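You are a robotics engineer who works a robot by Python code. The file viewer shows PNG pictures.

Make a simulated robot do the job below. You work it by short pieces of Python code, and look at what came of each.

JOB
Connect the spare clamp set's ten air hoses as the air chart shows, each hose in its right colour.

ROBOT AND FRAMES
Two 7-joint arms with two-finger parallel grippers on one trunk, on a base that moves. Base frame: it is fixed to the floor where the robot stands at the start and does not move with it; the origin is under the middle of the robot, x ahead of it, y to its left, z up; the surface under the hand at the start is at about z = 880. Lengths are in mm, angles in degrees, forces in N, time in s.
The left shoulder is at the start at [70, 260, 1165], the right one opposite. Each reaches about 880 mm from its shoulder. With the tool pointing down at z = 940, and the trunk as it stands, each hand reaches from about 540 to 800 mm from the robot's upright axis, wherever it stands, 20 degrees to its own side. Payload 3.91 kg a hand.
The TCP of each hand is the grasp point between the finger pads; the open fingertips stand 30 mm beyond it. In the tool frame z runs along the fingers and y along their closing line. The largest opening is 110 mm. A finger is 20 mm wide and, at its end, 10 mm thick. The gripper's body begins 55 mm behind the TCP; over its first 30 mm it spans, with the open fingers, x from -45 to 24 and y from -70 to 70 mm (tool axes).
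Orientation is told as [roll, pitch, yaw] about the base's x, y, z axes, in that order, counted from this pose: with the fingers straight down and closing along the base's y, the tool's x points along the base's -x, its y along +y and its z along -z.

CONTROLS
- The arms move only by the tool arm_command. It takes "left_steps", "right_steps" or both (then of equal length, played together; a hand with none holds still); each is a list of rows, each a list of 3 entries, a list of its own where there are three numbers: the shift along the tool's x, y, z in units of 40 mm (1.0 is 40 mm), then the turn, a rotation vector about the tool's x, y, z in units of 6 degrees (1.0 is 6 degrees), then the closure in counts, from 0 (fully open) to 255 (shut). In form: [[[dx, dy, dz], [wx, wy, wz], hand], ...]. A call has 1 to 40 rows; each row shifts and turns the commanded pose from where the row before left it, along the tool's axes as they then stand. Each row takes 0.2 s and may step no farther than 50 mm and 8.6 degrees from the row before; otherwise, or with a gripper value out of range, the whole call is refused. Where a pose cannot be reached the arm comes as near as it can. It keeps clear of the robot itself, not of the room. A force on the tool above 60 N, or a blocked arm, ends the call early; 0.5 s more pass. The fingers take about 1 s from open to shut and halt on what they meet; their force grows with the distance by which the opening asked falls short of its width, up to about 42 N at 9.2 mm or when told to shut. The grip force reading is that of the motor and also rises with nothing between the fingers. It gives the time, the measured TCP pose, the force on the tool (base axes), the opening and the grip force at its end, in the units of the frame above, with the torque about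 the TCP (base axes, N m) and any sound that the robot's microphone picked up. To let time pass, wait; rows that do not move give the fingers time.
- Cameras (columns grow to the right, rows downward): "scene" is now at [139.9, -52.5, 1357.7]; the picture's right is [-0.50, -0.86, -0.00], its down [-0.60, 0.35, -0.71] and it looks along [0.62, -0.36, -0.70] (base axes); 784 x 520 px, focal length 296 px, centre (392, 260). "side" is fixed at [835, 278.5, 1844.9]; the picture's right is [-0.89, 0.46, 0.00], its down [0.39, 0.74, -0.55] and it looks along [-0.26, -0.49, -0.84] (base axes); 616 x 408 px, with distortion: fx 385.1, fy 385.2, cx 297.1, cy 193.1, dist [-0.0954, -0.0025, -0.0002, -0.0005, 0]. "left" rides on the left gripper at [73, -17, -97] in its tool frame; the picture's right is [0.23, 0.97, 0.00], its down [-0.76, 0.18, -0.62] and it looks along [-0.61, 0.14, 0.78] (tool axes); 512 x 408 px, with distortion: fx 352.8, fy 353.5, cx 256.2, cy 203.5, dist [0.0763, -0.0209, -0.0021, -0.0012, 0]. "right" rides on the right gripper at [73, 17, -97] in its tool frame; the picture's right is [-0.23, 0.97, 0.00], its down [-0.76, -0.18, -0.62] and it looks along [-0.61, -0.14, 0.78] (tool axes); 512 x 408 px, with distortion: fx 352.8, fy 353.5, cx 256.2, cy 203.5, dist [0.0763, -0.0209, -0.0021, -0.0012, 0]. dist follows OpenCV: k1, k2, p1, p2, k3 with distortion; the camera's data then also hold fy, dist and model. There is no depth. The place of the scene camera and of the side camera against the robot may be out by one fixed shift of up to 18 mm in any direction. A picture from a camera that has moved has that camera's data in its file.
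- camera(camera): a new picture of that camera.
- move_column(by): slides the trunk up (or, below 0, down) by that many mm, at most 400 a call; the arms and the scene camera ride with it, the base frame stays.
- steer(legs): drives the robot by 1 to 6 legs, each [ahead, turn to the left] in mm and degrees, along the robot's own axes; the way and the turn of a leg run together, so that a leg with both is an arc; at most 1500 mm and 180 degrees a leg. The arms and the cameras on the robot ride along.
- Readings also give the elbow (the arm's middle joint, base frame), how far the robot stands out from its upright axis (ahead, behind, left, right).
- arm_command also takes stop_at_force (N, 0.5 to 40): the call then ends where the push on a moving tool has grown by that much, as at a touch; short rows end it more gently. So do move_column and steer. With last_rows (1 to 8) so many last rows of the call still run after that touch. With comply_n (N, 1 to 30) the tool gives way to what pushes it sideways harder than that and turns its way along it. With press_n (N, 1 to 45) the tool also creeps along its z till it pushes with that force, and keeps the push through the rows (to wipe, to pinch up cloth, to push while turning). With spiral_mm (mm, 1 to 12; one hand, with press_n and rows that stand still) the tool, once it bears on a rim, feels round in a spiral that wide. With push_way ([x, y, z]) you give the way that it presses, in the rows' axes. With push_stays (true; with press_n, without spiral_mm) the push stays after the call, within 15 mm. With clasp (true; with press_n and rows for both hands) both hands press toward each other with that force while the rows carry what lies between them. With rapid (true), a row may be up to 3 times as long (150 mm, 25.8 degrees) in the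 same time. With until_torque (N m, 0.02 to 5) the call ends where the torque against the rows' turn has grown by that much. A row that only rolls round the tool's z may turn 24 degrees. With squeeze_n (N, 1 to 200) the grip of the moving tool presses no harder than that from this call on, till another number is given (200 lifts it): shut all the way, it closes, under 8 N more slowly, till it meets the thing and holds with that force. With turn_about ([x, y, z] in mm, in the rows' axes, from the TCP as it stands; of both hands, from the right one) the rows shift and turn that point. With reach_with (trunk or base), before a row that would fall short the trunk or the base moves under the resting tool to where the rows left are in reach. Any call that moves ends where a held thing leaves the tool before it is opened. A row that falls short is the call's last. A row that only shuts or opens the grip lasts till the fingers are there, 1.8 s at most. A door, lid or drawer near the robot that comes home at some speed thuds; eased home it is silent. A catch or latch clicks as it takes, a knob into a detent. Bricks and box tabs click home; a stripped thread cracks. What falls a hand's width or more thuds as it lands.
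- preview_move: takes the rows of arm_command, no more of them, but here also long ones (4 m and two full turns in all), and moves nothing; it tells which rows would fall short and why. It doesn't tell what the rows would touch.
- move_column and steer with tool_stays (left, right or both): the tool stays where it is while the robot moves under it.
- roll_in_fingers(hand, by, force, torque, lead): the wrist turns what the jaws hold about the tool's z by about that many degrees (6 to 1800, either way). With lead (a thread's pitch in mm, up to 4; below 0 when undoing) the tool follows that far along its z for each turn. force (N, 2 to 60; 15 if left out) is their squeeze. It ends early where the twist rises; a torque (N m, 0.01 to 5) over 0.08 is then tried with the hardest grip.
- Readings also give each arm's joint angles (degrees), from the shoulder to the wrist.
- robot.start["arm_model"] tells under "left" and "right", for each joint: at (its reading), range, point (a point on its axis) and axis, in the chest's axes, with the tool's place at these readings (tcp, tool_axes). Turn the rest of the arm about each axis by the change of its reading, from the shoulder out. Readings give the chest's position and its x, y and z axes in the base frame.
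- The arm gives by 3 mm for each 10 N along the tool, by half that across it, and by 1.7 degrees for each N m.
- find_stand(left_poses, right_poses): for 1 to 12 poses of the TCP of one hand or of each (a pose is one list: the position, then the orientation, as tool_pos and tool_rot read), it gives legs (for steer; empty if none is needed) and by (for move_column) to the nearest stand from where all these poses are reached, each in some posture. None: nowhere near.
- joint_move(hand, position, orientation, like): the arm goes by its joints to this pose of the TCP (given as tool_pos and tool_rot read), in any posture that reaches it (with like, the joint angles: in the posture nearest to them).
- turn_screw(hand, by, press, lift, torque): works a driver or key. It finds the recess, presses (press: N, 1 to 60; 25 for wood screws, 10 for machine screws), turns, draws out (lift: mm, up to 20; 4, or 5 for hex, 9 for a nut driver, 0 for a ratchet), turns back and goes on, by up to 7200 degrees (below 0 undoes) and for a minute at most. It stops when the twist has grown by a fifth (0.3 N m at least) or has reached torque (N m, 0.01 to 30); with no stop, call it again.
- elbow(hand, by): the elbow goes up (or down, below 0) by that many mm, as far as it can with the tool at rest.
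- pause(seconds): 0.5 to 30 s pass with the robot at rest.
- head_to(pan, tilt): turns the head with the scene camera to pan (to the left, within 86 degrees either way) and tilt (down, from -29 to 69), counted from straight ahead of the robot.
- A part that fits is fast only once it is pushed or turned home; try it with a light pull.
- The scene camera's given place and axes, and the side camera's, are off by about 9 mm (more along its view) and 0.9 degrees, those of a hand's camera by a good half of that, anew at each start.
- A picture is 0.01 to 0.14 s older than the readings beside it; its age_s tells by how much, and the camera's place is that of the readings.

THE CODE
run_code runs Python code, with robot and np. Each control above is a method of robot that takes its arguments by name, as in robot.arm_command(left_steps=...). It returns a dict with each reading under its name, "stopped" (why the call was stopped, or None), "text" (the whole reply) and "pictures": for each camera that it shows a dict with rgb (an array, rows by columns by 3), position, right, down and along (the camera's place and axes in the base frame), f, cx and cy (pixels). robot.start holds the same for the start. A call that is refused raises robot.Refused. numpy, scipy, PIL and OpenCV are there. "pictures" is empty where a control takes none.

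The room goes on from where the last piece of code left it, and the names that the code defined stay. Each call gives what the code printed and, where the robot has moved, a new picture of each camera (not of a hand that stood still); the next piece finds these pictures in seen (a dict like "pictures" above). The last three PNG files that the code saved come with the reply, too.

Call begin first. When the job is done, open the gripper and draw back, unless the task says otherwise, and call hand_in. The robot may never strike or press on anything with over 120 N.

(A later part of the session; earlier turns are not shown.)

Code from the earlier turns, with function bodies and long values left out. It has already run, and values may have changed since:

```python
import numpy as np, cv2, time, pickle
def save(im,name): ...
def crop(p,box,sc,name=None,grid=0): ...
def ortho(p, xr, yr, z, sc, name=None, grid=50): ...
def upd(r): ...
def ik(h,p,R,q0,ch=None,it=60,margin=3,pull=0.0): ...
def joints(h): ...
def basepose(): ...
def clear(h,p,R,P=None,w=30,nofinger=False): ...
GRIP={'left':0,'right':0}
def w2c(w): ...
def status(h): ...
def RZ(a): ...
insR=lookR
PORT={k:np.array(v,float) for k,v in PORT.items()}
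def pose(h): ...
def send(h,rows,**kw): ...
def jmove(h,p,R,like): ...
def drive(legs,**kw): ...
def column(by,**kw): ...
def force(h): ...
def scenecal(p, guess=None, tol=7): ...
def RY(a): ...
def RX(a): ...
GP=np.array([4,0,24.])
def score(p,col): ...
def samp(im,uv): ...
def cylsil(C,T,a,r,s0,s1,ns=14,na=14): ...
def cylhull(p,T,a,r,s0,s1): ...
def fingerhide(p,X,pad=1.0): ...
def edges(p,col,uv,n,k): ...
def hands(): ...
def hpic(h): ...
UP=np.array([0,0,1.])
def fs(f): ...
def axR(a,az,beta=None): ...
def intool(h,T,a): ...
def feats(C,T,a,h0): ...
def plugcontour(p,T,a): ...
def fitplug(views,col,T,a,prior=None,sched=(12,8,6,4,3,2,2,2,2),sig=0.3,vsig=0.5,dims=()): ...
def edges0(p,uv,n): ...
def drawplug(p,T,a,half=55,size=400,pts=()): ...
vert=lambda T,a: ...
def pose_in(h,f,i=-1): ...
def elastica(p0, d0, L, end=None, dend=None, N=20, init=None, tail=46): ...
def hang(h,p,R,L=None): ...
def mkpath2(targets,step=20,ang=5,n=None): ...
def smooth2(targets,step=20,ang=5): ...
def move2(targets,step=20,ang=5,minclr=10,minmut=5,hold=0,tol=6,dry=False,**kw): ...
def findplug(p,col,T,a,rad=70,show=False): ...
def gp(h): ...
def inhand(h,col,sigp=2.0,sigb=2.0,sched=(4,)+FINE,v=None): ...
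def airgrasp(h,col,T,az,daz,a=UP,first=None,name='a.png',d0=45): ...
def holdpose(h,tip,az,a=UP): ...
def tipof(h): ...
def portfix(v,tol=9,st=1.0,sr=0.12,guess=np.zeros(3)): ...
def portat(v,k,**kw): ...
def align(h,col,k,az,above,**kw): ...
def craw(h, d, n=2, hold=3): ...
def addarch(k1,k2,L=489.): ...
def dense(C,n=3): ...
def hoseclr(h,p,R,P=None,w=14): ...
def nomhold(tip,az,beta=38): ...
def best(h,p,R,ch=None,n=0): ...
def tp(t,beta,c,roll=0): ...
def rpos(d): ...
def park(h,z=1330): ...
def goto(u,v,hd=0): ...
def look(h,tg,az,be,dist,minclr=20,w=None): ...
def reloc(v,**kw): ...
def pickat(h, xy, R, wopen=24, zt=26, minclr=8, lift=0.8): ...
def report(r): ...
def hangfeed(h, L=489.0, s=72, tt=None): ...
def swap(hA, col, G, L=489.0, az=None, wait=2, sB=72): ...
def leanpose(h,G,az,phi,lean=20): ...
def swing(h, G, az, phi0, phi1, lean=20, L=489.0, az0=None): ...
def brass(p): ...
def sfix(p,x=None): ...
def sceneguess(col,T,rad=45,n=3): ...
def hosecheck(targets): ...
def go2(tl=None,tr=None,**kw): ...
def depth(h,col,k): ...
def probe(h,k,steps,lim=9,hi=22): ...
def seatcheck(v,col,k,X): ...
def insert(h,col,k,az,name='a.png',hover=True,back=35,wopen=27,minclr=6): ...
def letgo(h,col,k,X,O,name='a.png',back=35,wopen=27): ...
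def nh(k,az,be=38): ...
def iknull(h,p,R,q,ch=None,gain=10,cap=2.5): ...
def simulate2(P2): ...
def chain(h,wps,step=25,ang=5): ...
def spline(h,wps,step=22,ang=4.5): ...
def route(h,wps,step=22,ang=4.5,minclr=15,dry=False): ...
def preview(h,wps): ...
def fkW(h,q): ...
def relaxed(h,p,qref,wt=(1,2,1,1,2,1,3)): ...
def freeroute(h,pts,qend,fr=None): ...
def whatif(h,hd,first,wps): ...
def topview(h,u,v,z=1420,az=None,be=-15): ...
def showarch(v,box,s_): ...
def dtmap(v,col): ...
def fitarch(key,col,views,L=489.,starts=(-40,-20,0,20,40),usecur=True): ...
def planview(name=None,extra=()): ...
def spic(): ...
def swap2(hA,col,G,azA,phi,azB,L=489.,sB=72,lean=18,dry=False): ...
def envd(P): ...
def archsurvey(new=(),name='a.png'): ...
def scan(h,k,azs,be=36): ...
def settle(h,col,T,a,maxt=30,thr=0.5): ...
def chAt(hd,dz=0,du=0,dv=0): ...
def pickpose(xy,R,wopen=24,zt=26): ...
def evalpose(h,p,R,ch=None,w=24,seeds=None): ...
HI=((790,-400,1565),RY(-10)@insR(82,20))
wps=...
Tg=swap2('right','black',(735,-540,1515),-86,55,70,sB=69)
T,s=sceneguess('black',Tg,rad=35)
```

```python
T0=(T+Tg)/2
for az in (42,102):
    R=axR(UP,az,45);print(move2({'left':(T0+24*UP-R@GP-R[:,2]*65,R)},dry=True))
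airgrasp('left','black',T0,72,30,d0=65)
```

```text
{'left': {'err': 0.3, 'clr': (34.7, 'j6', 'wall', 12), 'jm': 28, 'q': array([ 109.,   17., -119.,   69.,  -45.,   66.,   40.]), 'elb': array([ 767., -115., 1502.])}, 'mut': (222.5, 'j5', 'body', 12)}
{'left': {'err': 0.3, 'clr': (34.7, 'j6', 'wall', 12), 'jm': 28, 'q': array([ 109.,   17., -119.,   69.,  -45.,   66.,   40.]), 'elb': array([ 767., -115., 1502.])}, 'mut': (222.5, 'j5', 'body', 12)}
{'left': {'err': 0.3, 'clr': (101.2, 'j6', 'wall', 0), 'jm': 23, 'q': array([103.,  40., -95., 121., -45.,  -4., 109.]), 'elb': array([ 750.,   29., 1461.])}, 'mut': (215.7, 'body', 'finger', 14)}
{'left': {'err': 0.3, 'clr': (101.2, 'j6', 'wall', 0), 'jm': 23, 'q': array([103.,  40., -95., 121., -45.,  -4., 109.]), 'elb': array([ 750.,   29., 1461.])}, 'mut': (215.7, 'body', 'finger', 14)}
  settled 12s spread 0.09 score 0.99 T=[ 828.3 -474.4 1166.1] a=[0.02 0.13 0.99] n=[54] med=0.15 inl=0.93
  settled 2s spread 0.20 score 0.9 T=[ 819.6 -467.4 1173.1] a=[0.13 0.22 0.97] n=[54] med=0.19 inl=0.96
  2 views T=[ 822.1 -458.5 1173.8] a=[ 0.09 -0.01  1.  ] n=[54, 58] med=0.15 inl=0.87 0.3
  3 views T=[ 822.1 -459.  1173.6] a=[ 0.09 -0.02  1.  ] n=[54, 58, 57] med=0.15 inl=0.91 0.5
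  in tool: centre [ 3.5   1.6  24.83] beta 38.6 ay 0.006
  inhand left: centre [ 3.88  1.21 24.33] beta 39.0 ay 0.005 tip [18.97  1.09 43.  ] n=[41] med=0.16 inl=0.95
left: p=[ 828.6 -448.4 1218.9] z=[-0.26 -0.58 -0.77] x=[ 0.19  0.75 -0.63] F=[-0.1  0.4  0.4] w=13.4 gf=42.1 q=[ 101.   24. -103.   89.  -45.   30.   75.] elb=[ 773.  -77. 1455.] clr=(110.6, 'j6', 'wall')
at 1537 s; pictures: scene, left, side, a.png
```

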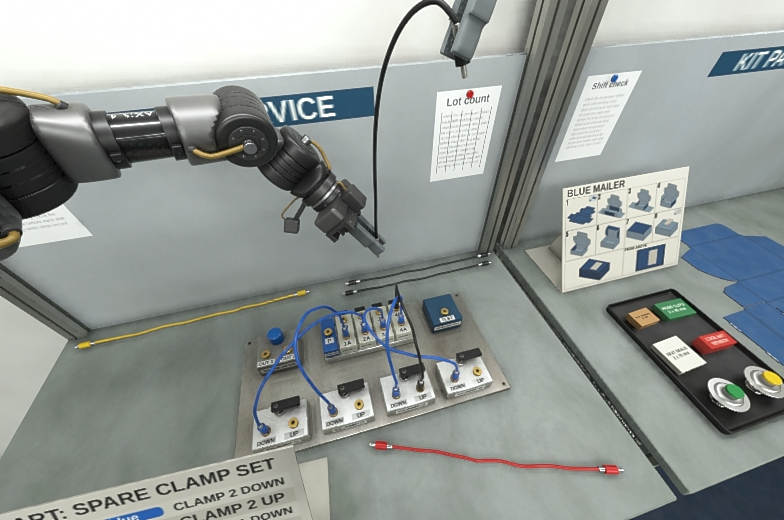

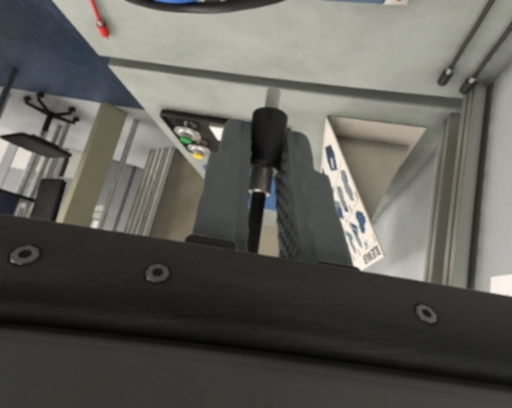

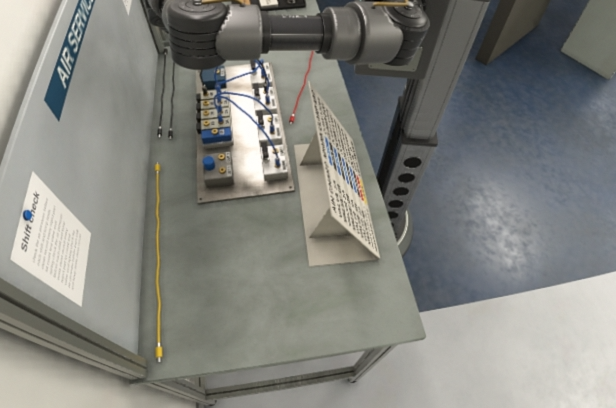

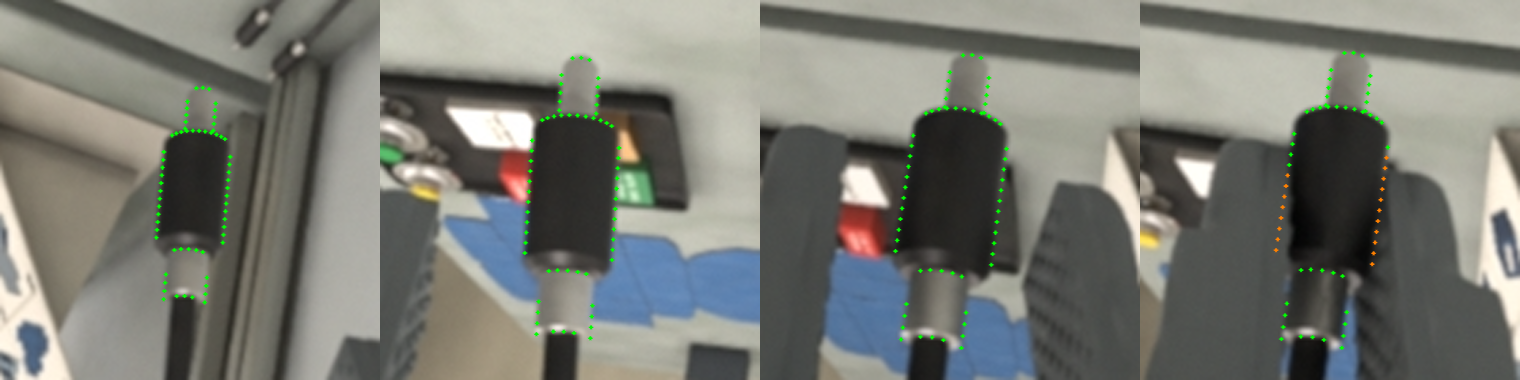

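```python
for az in (50,56,62,70):
    for dz in (22,-12):
        p,R=holdpose('left',PORT['3B']+[0,0,dz],az);q,e,P=ik('left',p,R,[83,5,-122,50,-32,46,45.]);print(az,dz,hoseclr('left',p,R,P),clear('left',p,R,P,14,True),q.round(),round(e,1))
for az in (-90,-100,-110):
    p,R=holdpose('right',PORT['C4U']+[0,0,-12],az);print(az,hoseclr('right',p,R),clear('right',p,R,None,14,True))
go2(holdpose('left',[858,-455,1150],60),holdpose('right',[680,-610,1230],-100))
s=spic();crop(s,(250,60,600,430),3,'a.png');
```

```text
50 22 [(24, 'finger', '3A-C4D'), (27, 'finger', 'plug3A'), (28, 'finger', '4B-C3U')] (50.2, 'j6', 'wall') [  85.    8. -125.   55.  -32.   48.   40.] 0.0
50 -12 [(15, 'body', '2A-C1D'), (20, 'finger', 'plug3A'), (23, 'finger', 'plug4B')] (50.2, 'j6', 'wall') [  81.    6. -126.   49.  -30.   49.   39.] 0.0
56 22 [(22, 'body', '1A-C2D'), (24, 'finger', '3A-C4D'), (26, 'body', '2A-C1D')] (61.3, 'j6', 'wall') [  84.   12. -120.   60.  -33.   41.   45.] 0.1
56 -12 [(12, 'body', '2A-C1D'), (16, 'body', '1A-C2D'), (19, 'finger', 'plug3A')] (47.1, 'cam', 'valves') [  81.   10. -122.   55.  -31.   42.   43.] 0.0
62 22 [(17, 'body', '1A-C2D'), (18, 'body', '2A-C1D'), (23, 'finger', '3A-C4D')] (73.4, 'j6', 'wall') [  83.   15. -116.   65.  -34.   34.   49.] 0.3
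62 -12 [(9, 'body', '1A-C2D'), (10, 'body', '2A-C1D'), (16, 'body', '3A-C4D')] (44.0, 'cam', 'valves') [  80.   13. -117.   60.  -31.   35.   47.] 0.1
70 22 [(8, 'body', '2A-C1D'), (13, 'body', '1A-C2D'), (22, 'finger', '3A-C4D')] (77.4, 'cam', 'valves') [  81.   19. -110.   71.  -35.   24.   54.] 0.0
70 -12 [(1, 'body', '1A-C2D'), (4, 'body', '2A-C1D'), (7, 'body', '3A-C4D')] (43.4, 'cam', 'valves') [  78.   17. -112.   67.  -32.   25.   52.] 0.0
-90 [(38, 'finger', 'plugC4D'), (45, 'finger', '3A-C4D'), (117, 'finger', 'plugC3U')] (29.1, 'body', 'levers')
-100 [(36, 'finger', 'plugC4D'), (43, 'finger', '3A-C4D'), (115, 'finger', 'plugC3U')] (29.8, 'body', 'levers')
-110 [(34, 'finger', 'plugC4D'), (41, 'finger', '3A-C4D'), (113, 'finger', 'plugC3U')] (31.5, 'body', 'levers')
  hose clr left ((89, 'finger', '4B-C3U'), 33) / 47
  hose clr right ((187, 'finger', '4B-C3U'), 45) / 47
at 1546 s; pictures: scene, right, left, side, a.png
```

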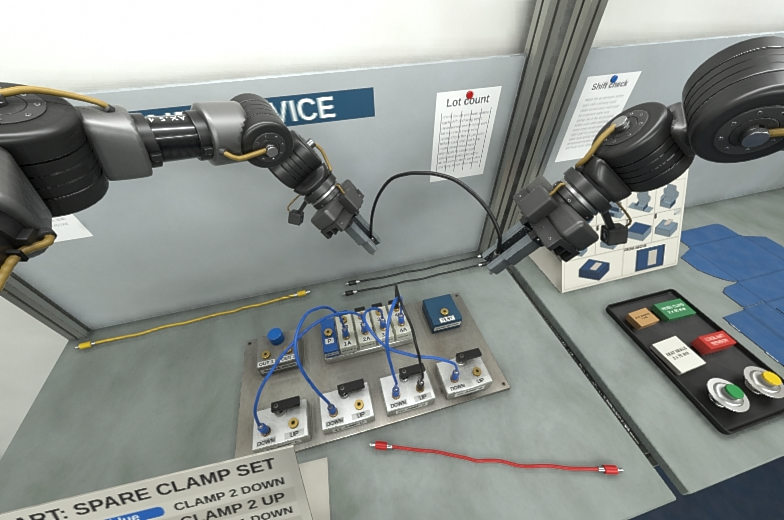

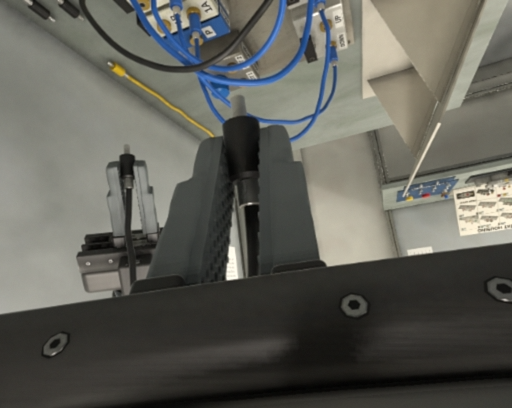

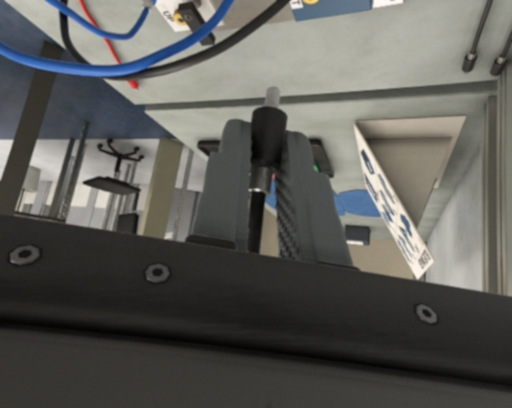

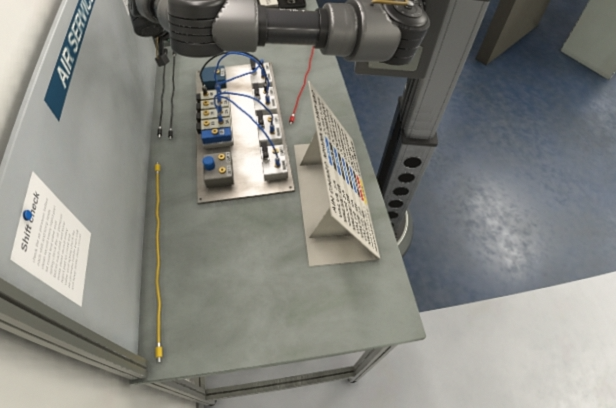

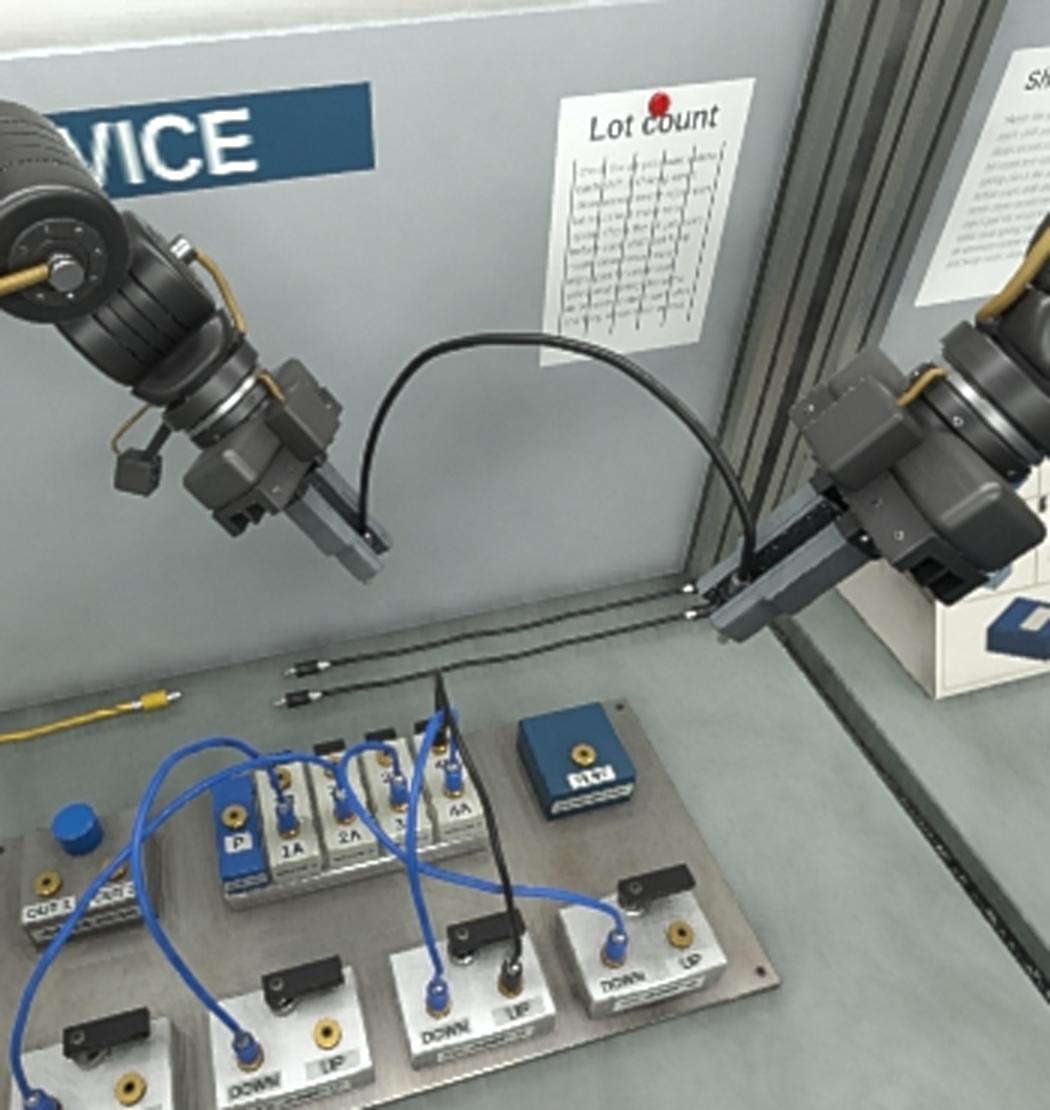

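```python
go2(holdpose('left',[862,-452,1020],54),holdpose('right',[672,-618,1110],-100))
go2(holdpose('left',PORT['3B']+[0,0,22],54),holdpose('right',[665,-622,1060],-100),hold=2)
s=spic();crop(s,(280,200,560,430),4,'b.png')
insert('left','black','3B',54,hover=False)
print(status('left'))
```

```text
hose clr left ((34, 'finger', '4B-C3U'), 20) / 24
  hose clr right ((123, 'finger', '3A-C4D'), 22) / 24
  hose clr left ((24, 'finger', '3A-C4D'), 10) / 12
  hose clr right ((86, 'finger', '3A-C4D'), 11) / 12
  inhand left: centre [ 4.01  1.15 24.43] beta 39.0 ay 0.004 tip [19.11  1.06 43.08] n=[38] med=0.2 inl=0.87
  port 3B: shift [ 0.78 -1.11  0.81] from ['3B'] err [0.]
  tip-port [-0.96  1.03 20.88] tilt [-0.1  0. ]
  inhand left: centre [ 4.04  1.06 24.46] beta 39.1 ay 0.007 tip [19.18  0.89 43.08] n=[39] med=0.27 inl=0.9
  port 3B: shift [ 0.48 -0.95  0.81] from ['3B'] err [0.]
  tip-port [ 0.19 -0.01  6.96] tilt [ 0.1 -0.2]
   >> ['heard: snap']
   in:3.1/2N push:5.2/4N push:6.9/9N push:11.0/10N push:12.4/10N push:12.4/15N push:12.5/18N ease:12.4/4N ease:12.4/1N [-0.8 -2.5  0.7]
  seated 3B black
left: p=[ 875.1 -428.2 1010.7] z=[-0.37 -0.51 -0.78] x=[ 0.46  0.63 -0.63] F=[-0.4 -0.6  0.3] w=27.1 gf=0.1 q=[  83.   11. -121.   55.  -35.   46.   39.] elb=[ 778. -158. 1337.] clr=(43.1, 'j6', 'wall')
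at 1569 s; pictures: scene, right, left, side, b.png, a.png
```

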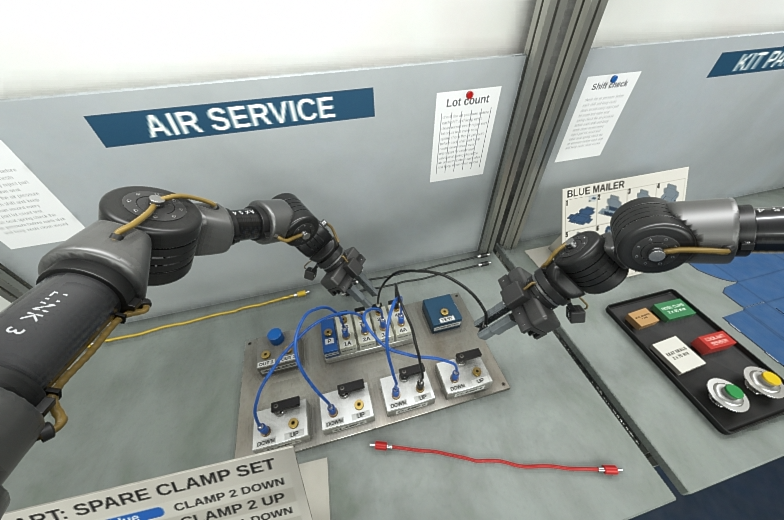

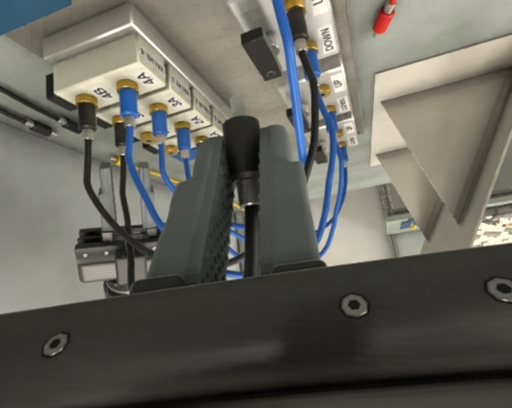

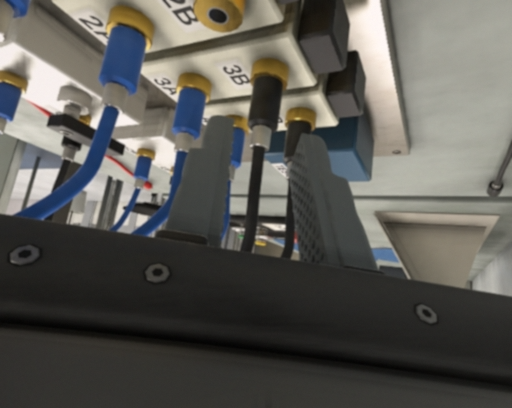

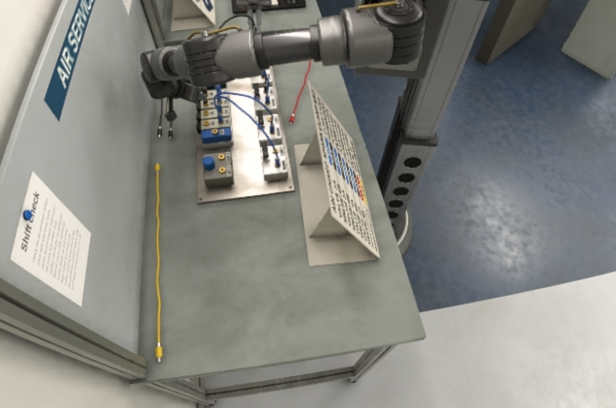

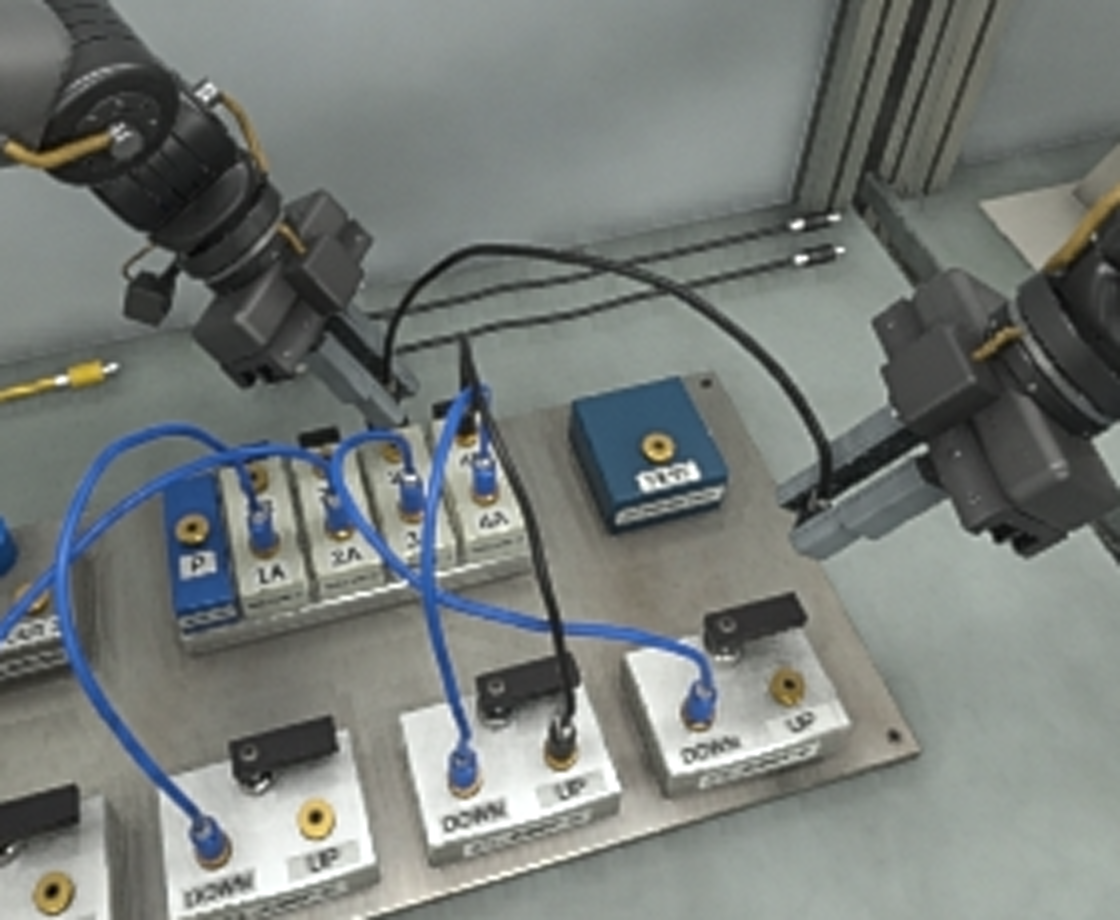

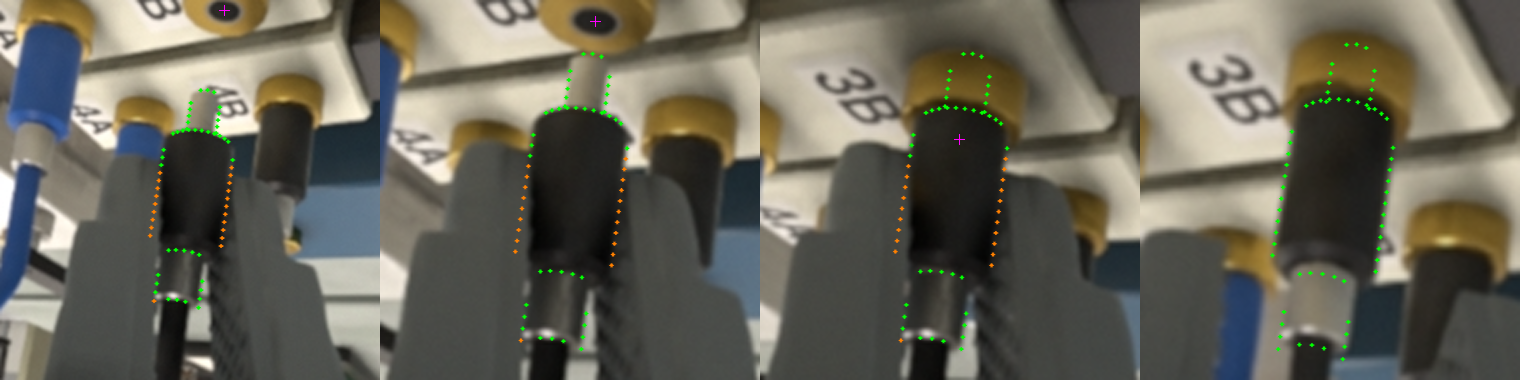

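```python
p,R=pose('left')
go2((p+[5,30,90],R),holdpose('right',PORT['C4U']+[0,0,60],-100))
insert('right','black','C4U',-100)
print(status('right'));addarch('3B','C4U')
s=spic();crop(s,(280,200,560,430),4,'b.png');
```

```text
hose clr left ((16, 'finger', 'plug3B'), 0) / 18
  hose clr right ((55, 'finger', '3A-C4D'), 15) / 18
  inhand right: centre [ 4.12  0.54 23.7 ] beta 38.4 ay 0.003 tip [19.03  0.47 42.51] n=[43] med=0.21 inl=0.98
  port C4U: shift [ 0.87 -1.32 -1.21] from ['C4U'] err [0.]
  tip-port [-0.84  1.29 23.2 ] tilt [-0.2 -0.1]
  inhand right: centre [ 4.14  0.57 23.7 ] beta 38.5 ay 0.003 tip [19.08  0.49 42.48] n=[42] med=0.17 inl=0.86
  port C4U: shift [ 0.66 -1.15 -1.06] from ['C4U'] err [0.]
  tip-port [ 0.18 -0.23  6.84] tilt [0.  0.1]
   >> ['heard: snap']
   in:4.6/3N push:8.4/5N push:8.0/9N push:11.6/8N push:13.3/11N push:13.3/17N push:13.4/19N ease:13.3/3N [1.1 0.5 2.6]
  seated C4U black
right: p=[ 645.1 -665.7  990.5] z=[ 0.11  0.61 -0.78] x=[-0.14 -0.77 -0.62] F=[ 0.  -0.4 -0.3] w=27.5 gf=0.1 q=[  84.   49. -124.  107.  -24.   11.   50.] elb=[ 469. -939. 1347.] clr=(60.6, 'body', 'levers')
at 1591 s; pictures: scene, right, left, side, a.png, b.png
```

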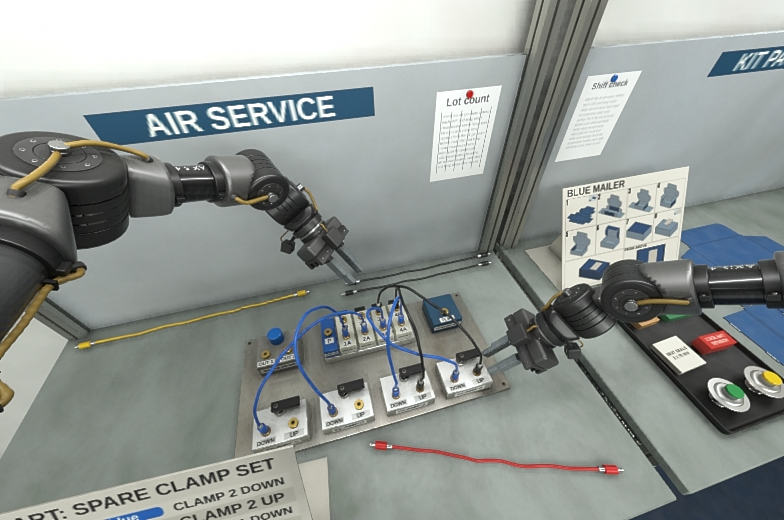

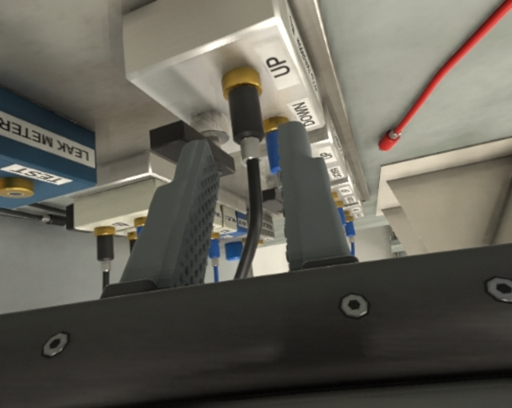

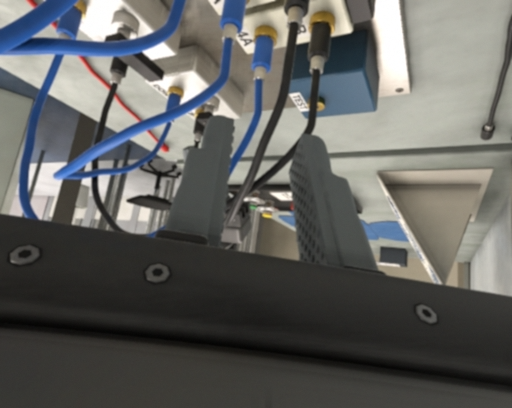

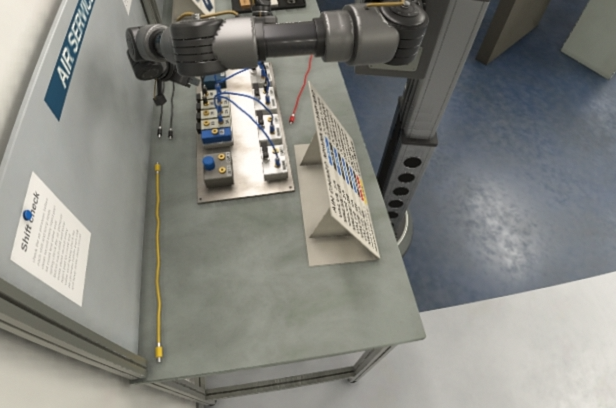

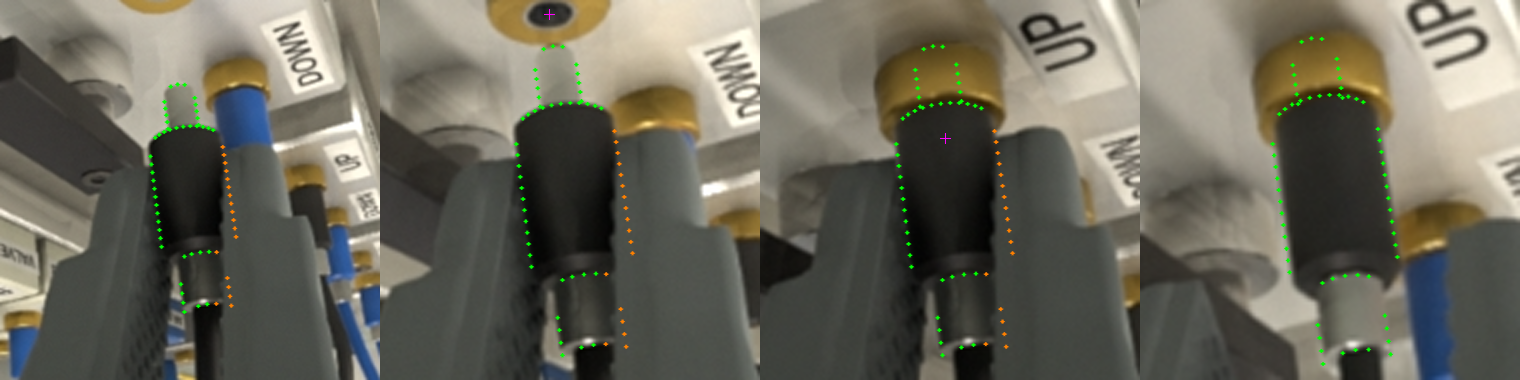

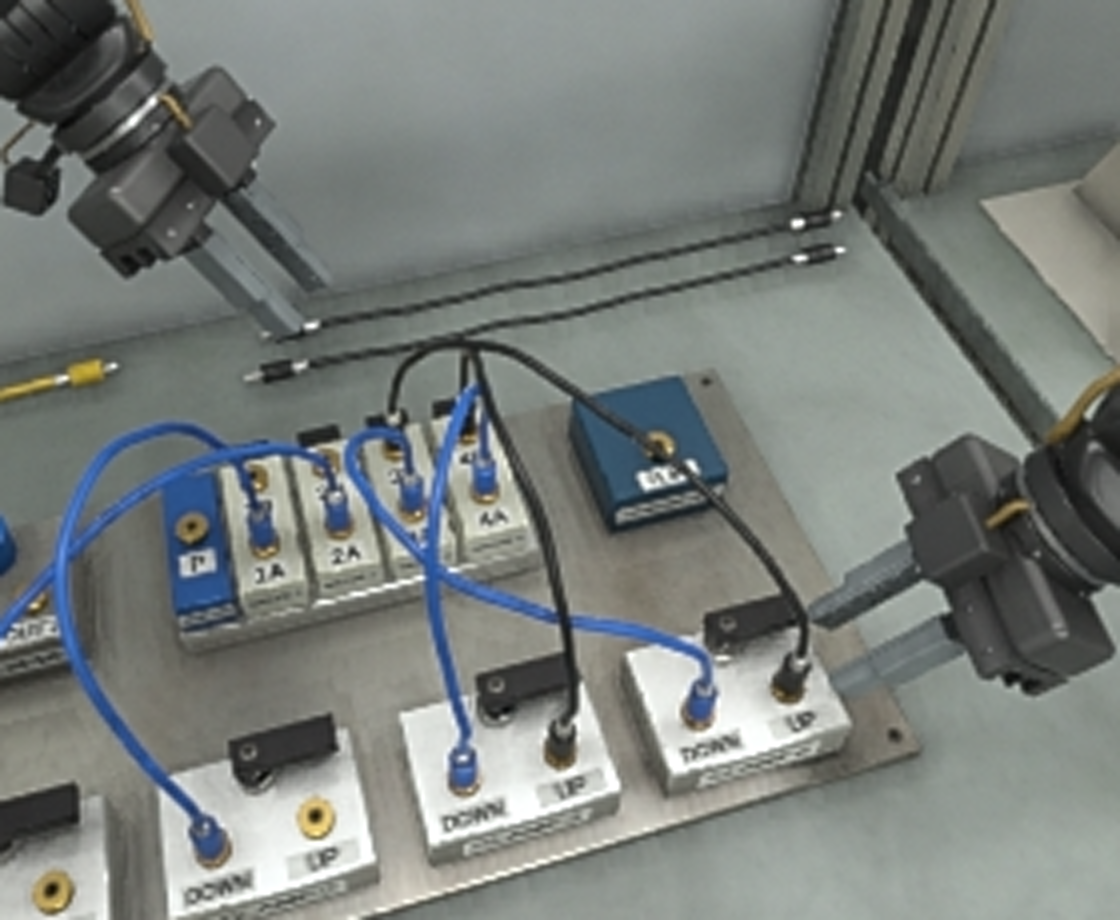

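```python
p,R=pose('right');pl,Rl=pose('left')
go2((pl+[-15,50,90],Rl),(p+[-5,-50,70],R))
go2(((840,-230,1290),insR(90,25)),park('right'))
drive([[0,-16]])
print(status('left'));print(status('right'))
sd=[joints('left'),np.array([72,34,-107,64,-42,-4,65.])]
for be in (0,8,15):
    R=RY(-7.5)@insR(90,be);p=pickpose((985,-452),R);print(be,evalpose('left',p,R,seeds=sd))
```

```text
hose clr left ((60, 'finger', '2A-C1D'), 0) / 20
  hose clr right ((15, 'finger', 'plugC4U'), 0) / 20
  hose clr left ((83, 'finger', '1A-C2D'), 0) / 46
  hose clr right ((75, 'finger', '3B-C4U'), 0) / 46
base [ 275.96 -350.12  -29.7 ]
left: p=[ 849.5 -391.8 1290.6] z=[-0.12 -0.41 -0.91] x=[ 0.25  0.87 -0.42] F=[-0.2  0.3  0.4] w=27.1 gf=0.1 q=[ 122.   48. -112.  109.  -60.   27.   82.] elb=[ 801.  -51. 1532.] clr=(111.5, 'body', 'wall')
right: p=[ 581.8 -756.3 1331. ] z=[ 0.4   0.47 -0.79] x=[-0.51 -0.6  -0.62] F=[-0.4 -0.3  0. ] w=27.5 gf=0.0 q=[ 124.   53. -108.  120.  -47.   27.   92.] elb=[ 241. -959. 1526.] clr=(335.7, 'body', 'mailer')
0 jm=32 clr=32 q=[ 48.   9. -14.  40. -50. -74.  -6.] elb=[ 747. -263. 1166.] (-0.2, 'body', 'wall') (-19, 'elbow', '1A-C2D')
8 jm=34 clr=32 q=[  75.   19. -112.   48.  -50.    4.   64.] elb=[ 814. -252. 1287.] (-0.6, 'body', 'wall') (39, 'body', 'plug3B')
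15 jm=37 clr=31 q=[  71.   25. -102.   53.  -47.   -0.   58.] elb=[ 819. -210. 1274.] (-1.0, 'body', 'wall') (37, 'body', 'plug3B')
at 1601 s; pictures: scene, right, left, side
```

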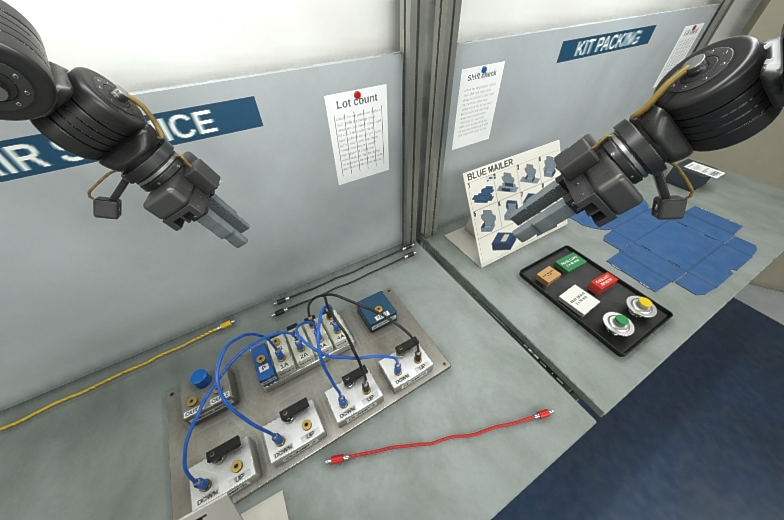

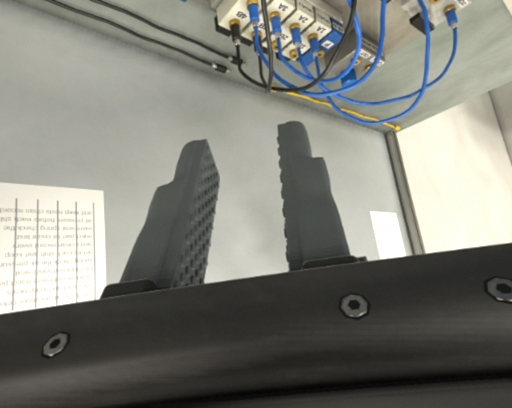

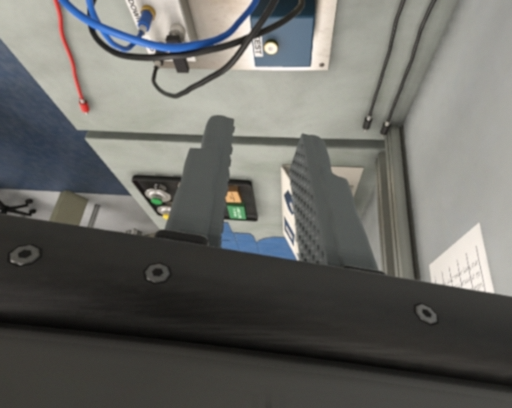

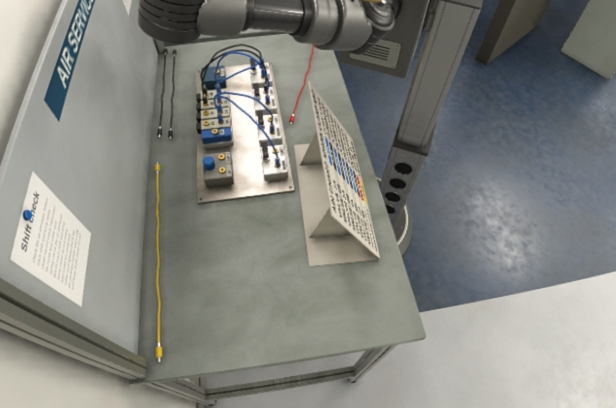

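```python
Rp=RY(-9)@insR(90,8);pp=pickpose((980,-445),Rp);GRIP['left']=w2c(50)
go2(((935,-410,1170),RY(-9)@insR(90,12)),None)
go2((pp-Rp[:,2]*95,Rp),None,hold=2,minclr=5)
print(status('left'))
v=hpic('left');ortho(v,(900,1065),(-600,-370),883,4,'a.png',grid=20)
```

```text
hose clr left ((129, 'finger', '3B-C4U'), 24) / 26
  hose clr left ((43, 'body', '3B-C4U'), 27) / 29
left: p=[ 961.4 -427.4 1006.8] z=[ 0.15 -0.14 -0.98] x=[ 0.02  0.99 -0.14] F=[-0.8 -0.4 -0.3] w=49.8 gf=0.0 q=[  92.   27. -126.   76.  -47.    2.   82.] elb=[ 840. -207. 1388.] clr=(21.6, 'body', 'wall')
at 1608 s; pictures: scene, left, side, a.png
```

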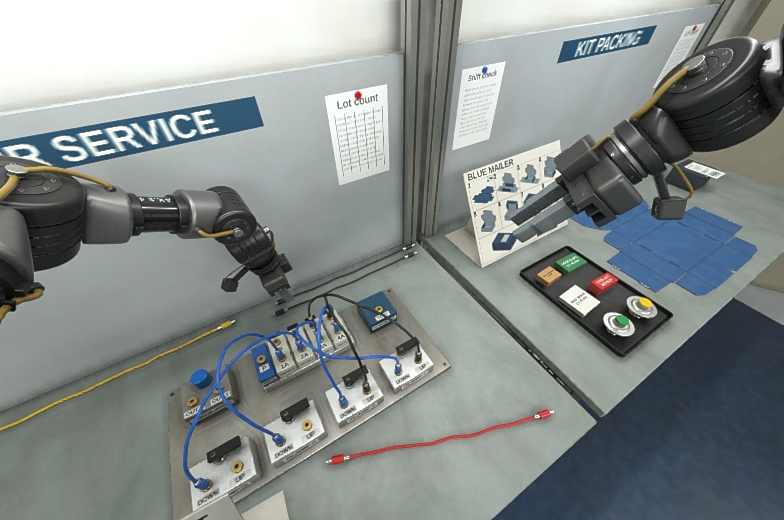

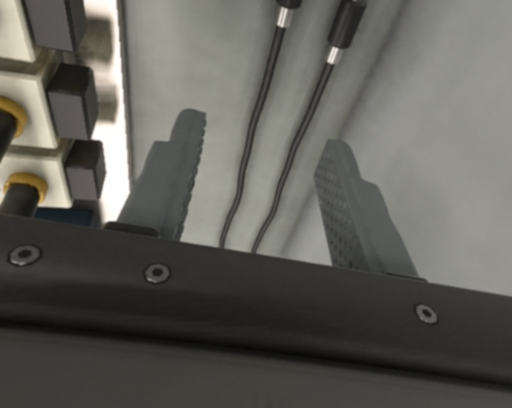

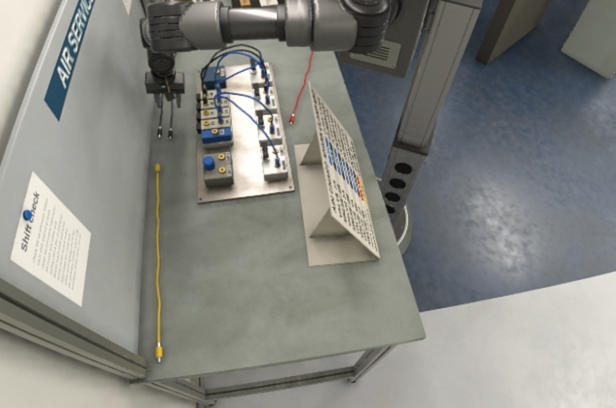

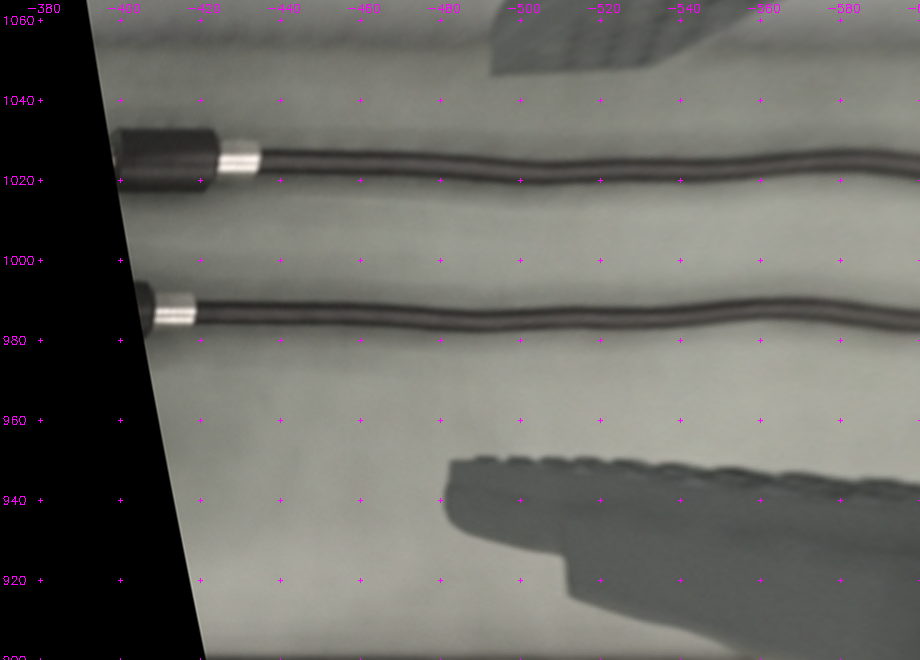

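```python
Rp=RY(-7.5)@insR(90,5)
print(move2({'left':(pickpose((986,-443),Rp,15)+[0,0,5],Rp)},dry=True) and '')
v=pickat('left',(986,-443),Rp,wopen=16,minclr=-3,lift=0.4)
v2=hpic('left')
save(np.hstack([crop(v,(150,20,380,250),2.5),crop(v2,(150,20,380,250),2.5)]),'a.png')
```

```text
{'left': {'err': 0.3, 'clr': (-1.4, 'body', 'wall', 9), 'jm': 22, 'q': array([  78.,   17., -120.,   49.,  -49.,    6.,   69.]), 'elb': array([ 817., -261., 1300.])}, 'mut': (417.4, 'j5', 'finger', 0)}

  touch at [ 0.4 -0.2 -0. ]
left: p=[ 983. -441.  913.] z=[ 0.13 -0.09 -0.99] x=[ 0.01  1.   -0.09] F=[-0.2  0.3  0.4] w=5.0 gf=42.6 q=[  78.   16. -126.   49.  -45.    9.   73.] elb=[ 815. -265. 1304.] clr=(-1.7, 'body', 'wall')
at 1616 s; pictures: scene, left, side, a.png
```

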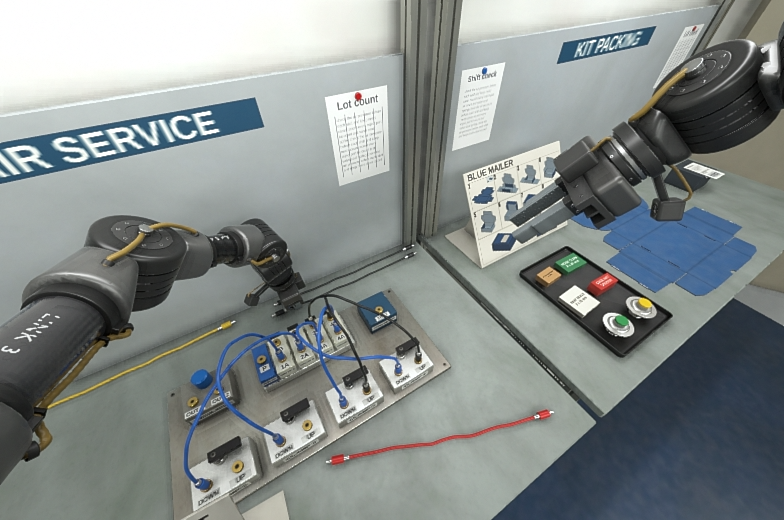

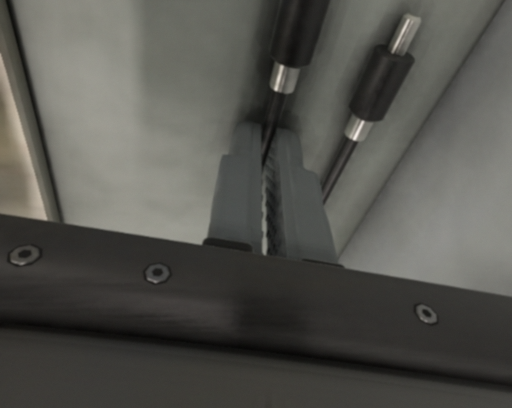

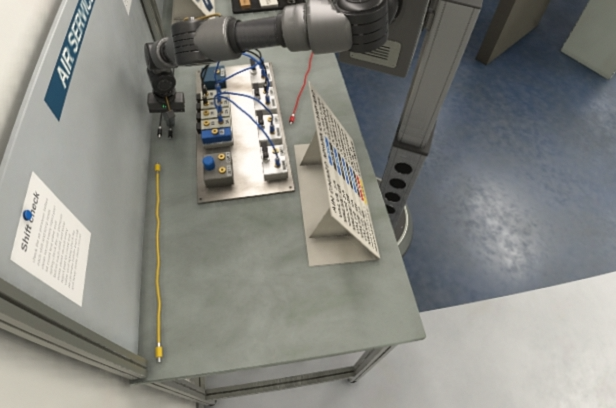

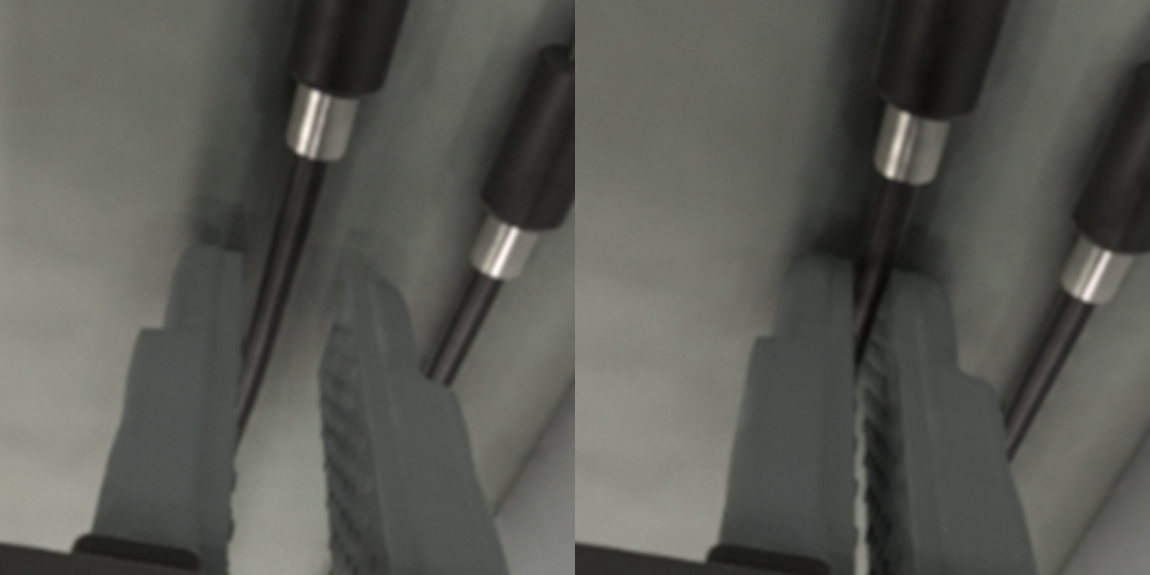

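```python
c0=np.r_[basepose()[:2],0];Z=RZ(-16);HI2=(Z@(np.array(HI[0],float)-c0)+c0,Z@HI[1]);print(HI2[0])
wps=[((970,-443,1000),RY(-9)@insR(90,5)),((958,-450,1200),RY(-12)@insR(88,10)),((945,-460,1400),RY(-16)@insR(84,16)),((930,-465,1560),RY(-20)@insR(80,20)),((850,-510,1575),RY(-14)@insR(72,20)),HI2]
route('left',wps,dry=True,minclr=-5)
print(preview('left',wps))
```

```text
[ 756.34 -539.76 1565.  ]
{'left': {'err': 0.3, 'clr': (-1.6, 'body', 'wall', 0), 'jm': 11, 'q': array([ 151.,   12., -116.,   78.,  -65.,   57.,   81.]), 'elb': array([ 656., -214., 1718.])}, 'mut': (296.1, 'finger', 'body', 59)}
17 every row is in reach
None
at 1616 s; pictures: scene, side
```

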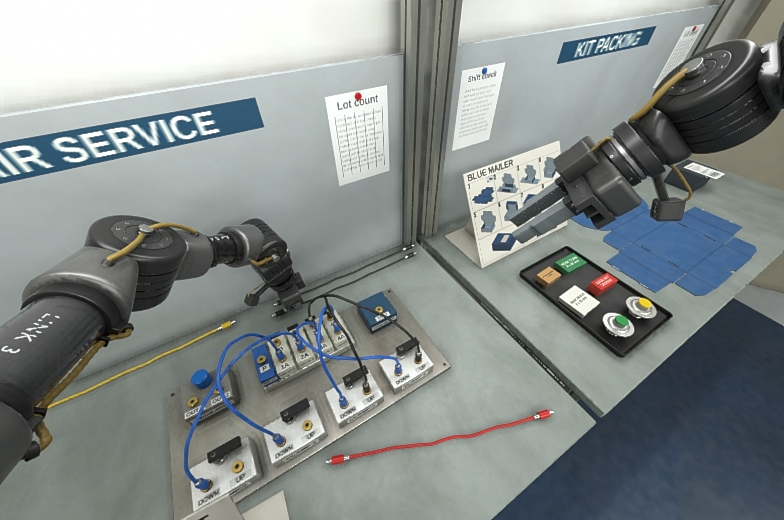

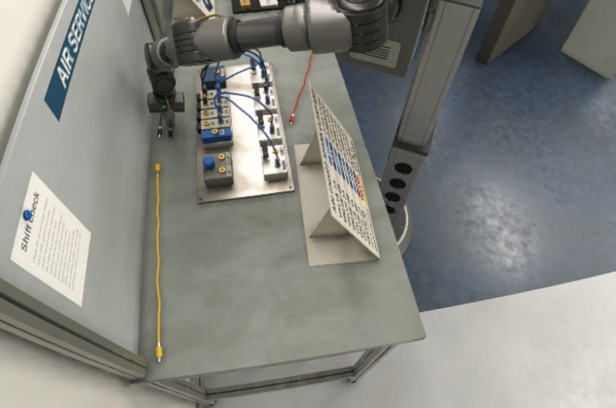

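```python
route('left',wps[:4],minclr=-5)
print(status('left'),hangfeed('left',s=70))
```

```text
left: p=[ 929.8 -465.2 1559.9] z=[ 0.27 -0.34 -0.9 ] x=[ 0.27  0.93 -0.26] F=[ 0.8  0.5 -0.3] w=5.0 gf=42.0 q=[ 145.   14. -129.   60.  -72.   48.   63.] elb=[ 692. -209. 1689.] clr=(61.6, 'body', 'wall') [ 907.32 -574.87 1174.88]
at 1626 s; pictures: scene, left, side
```

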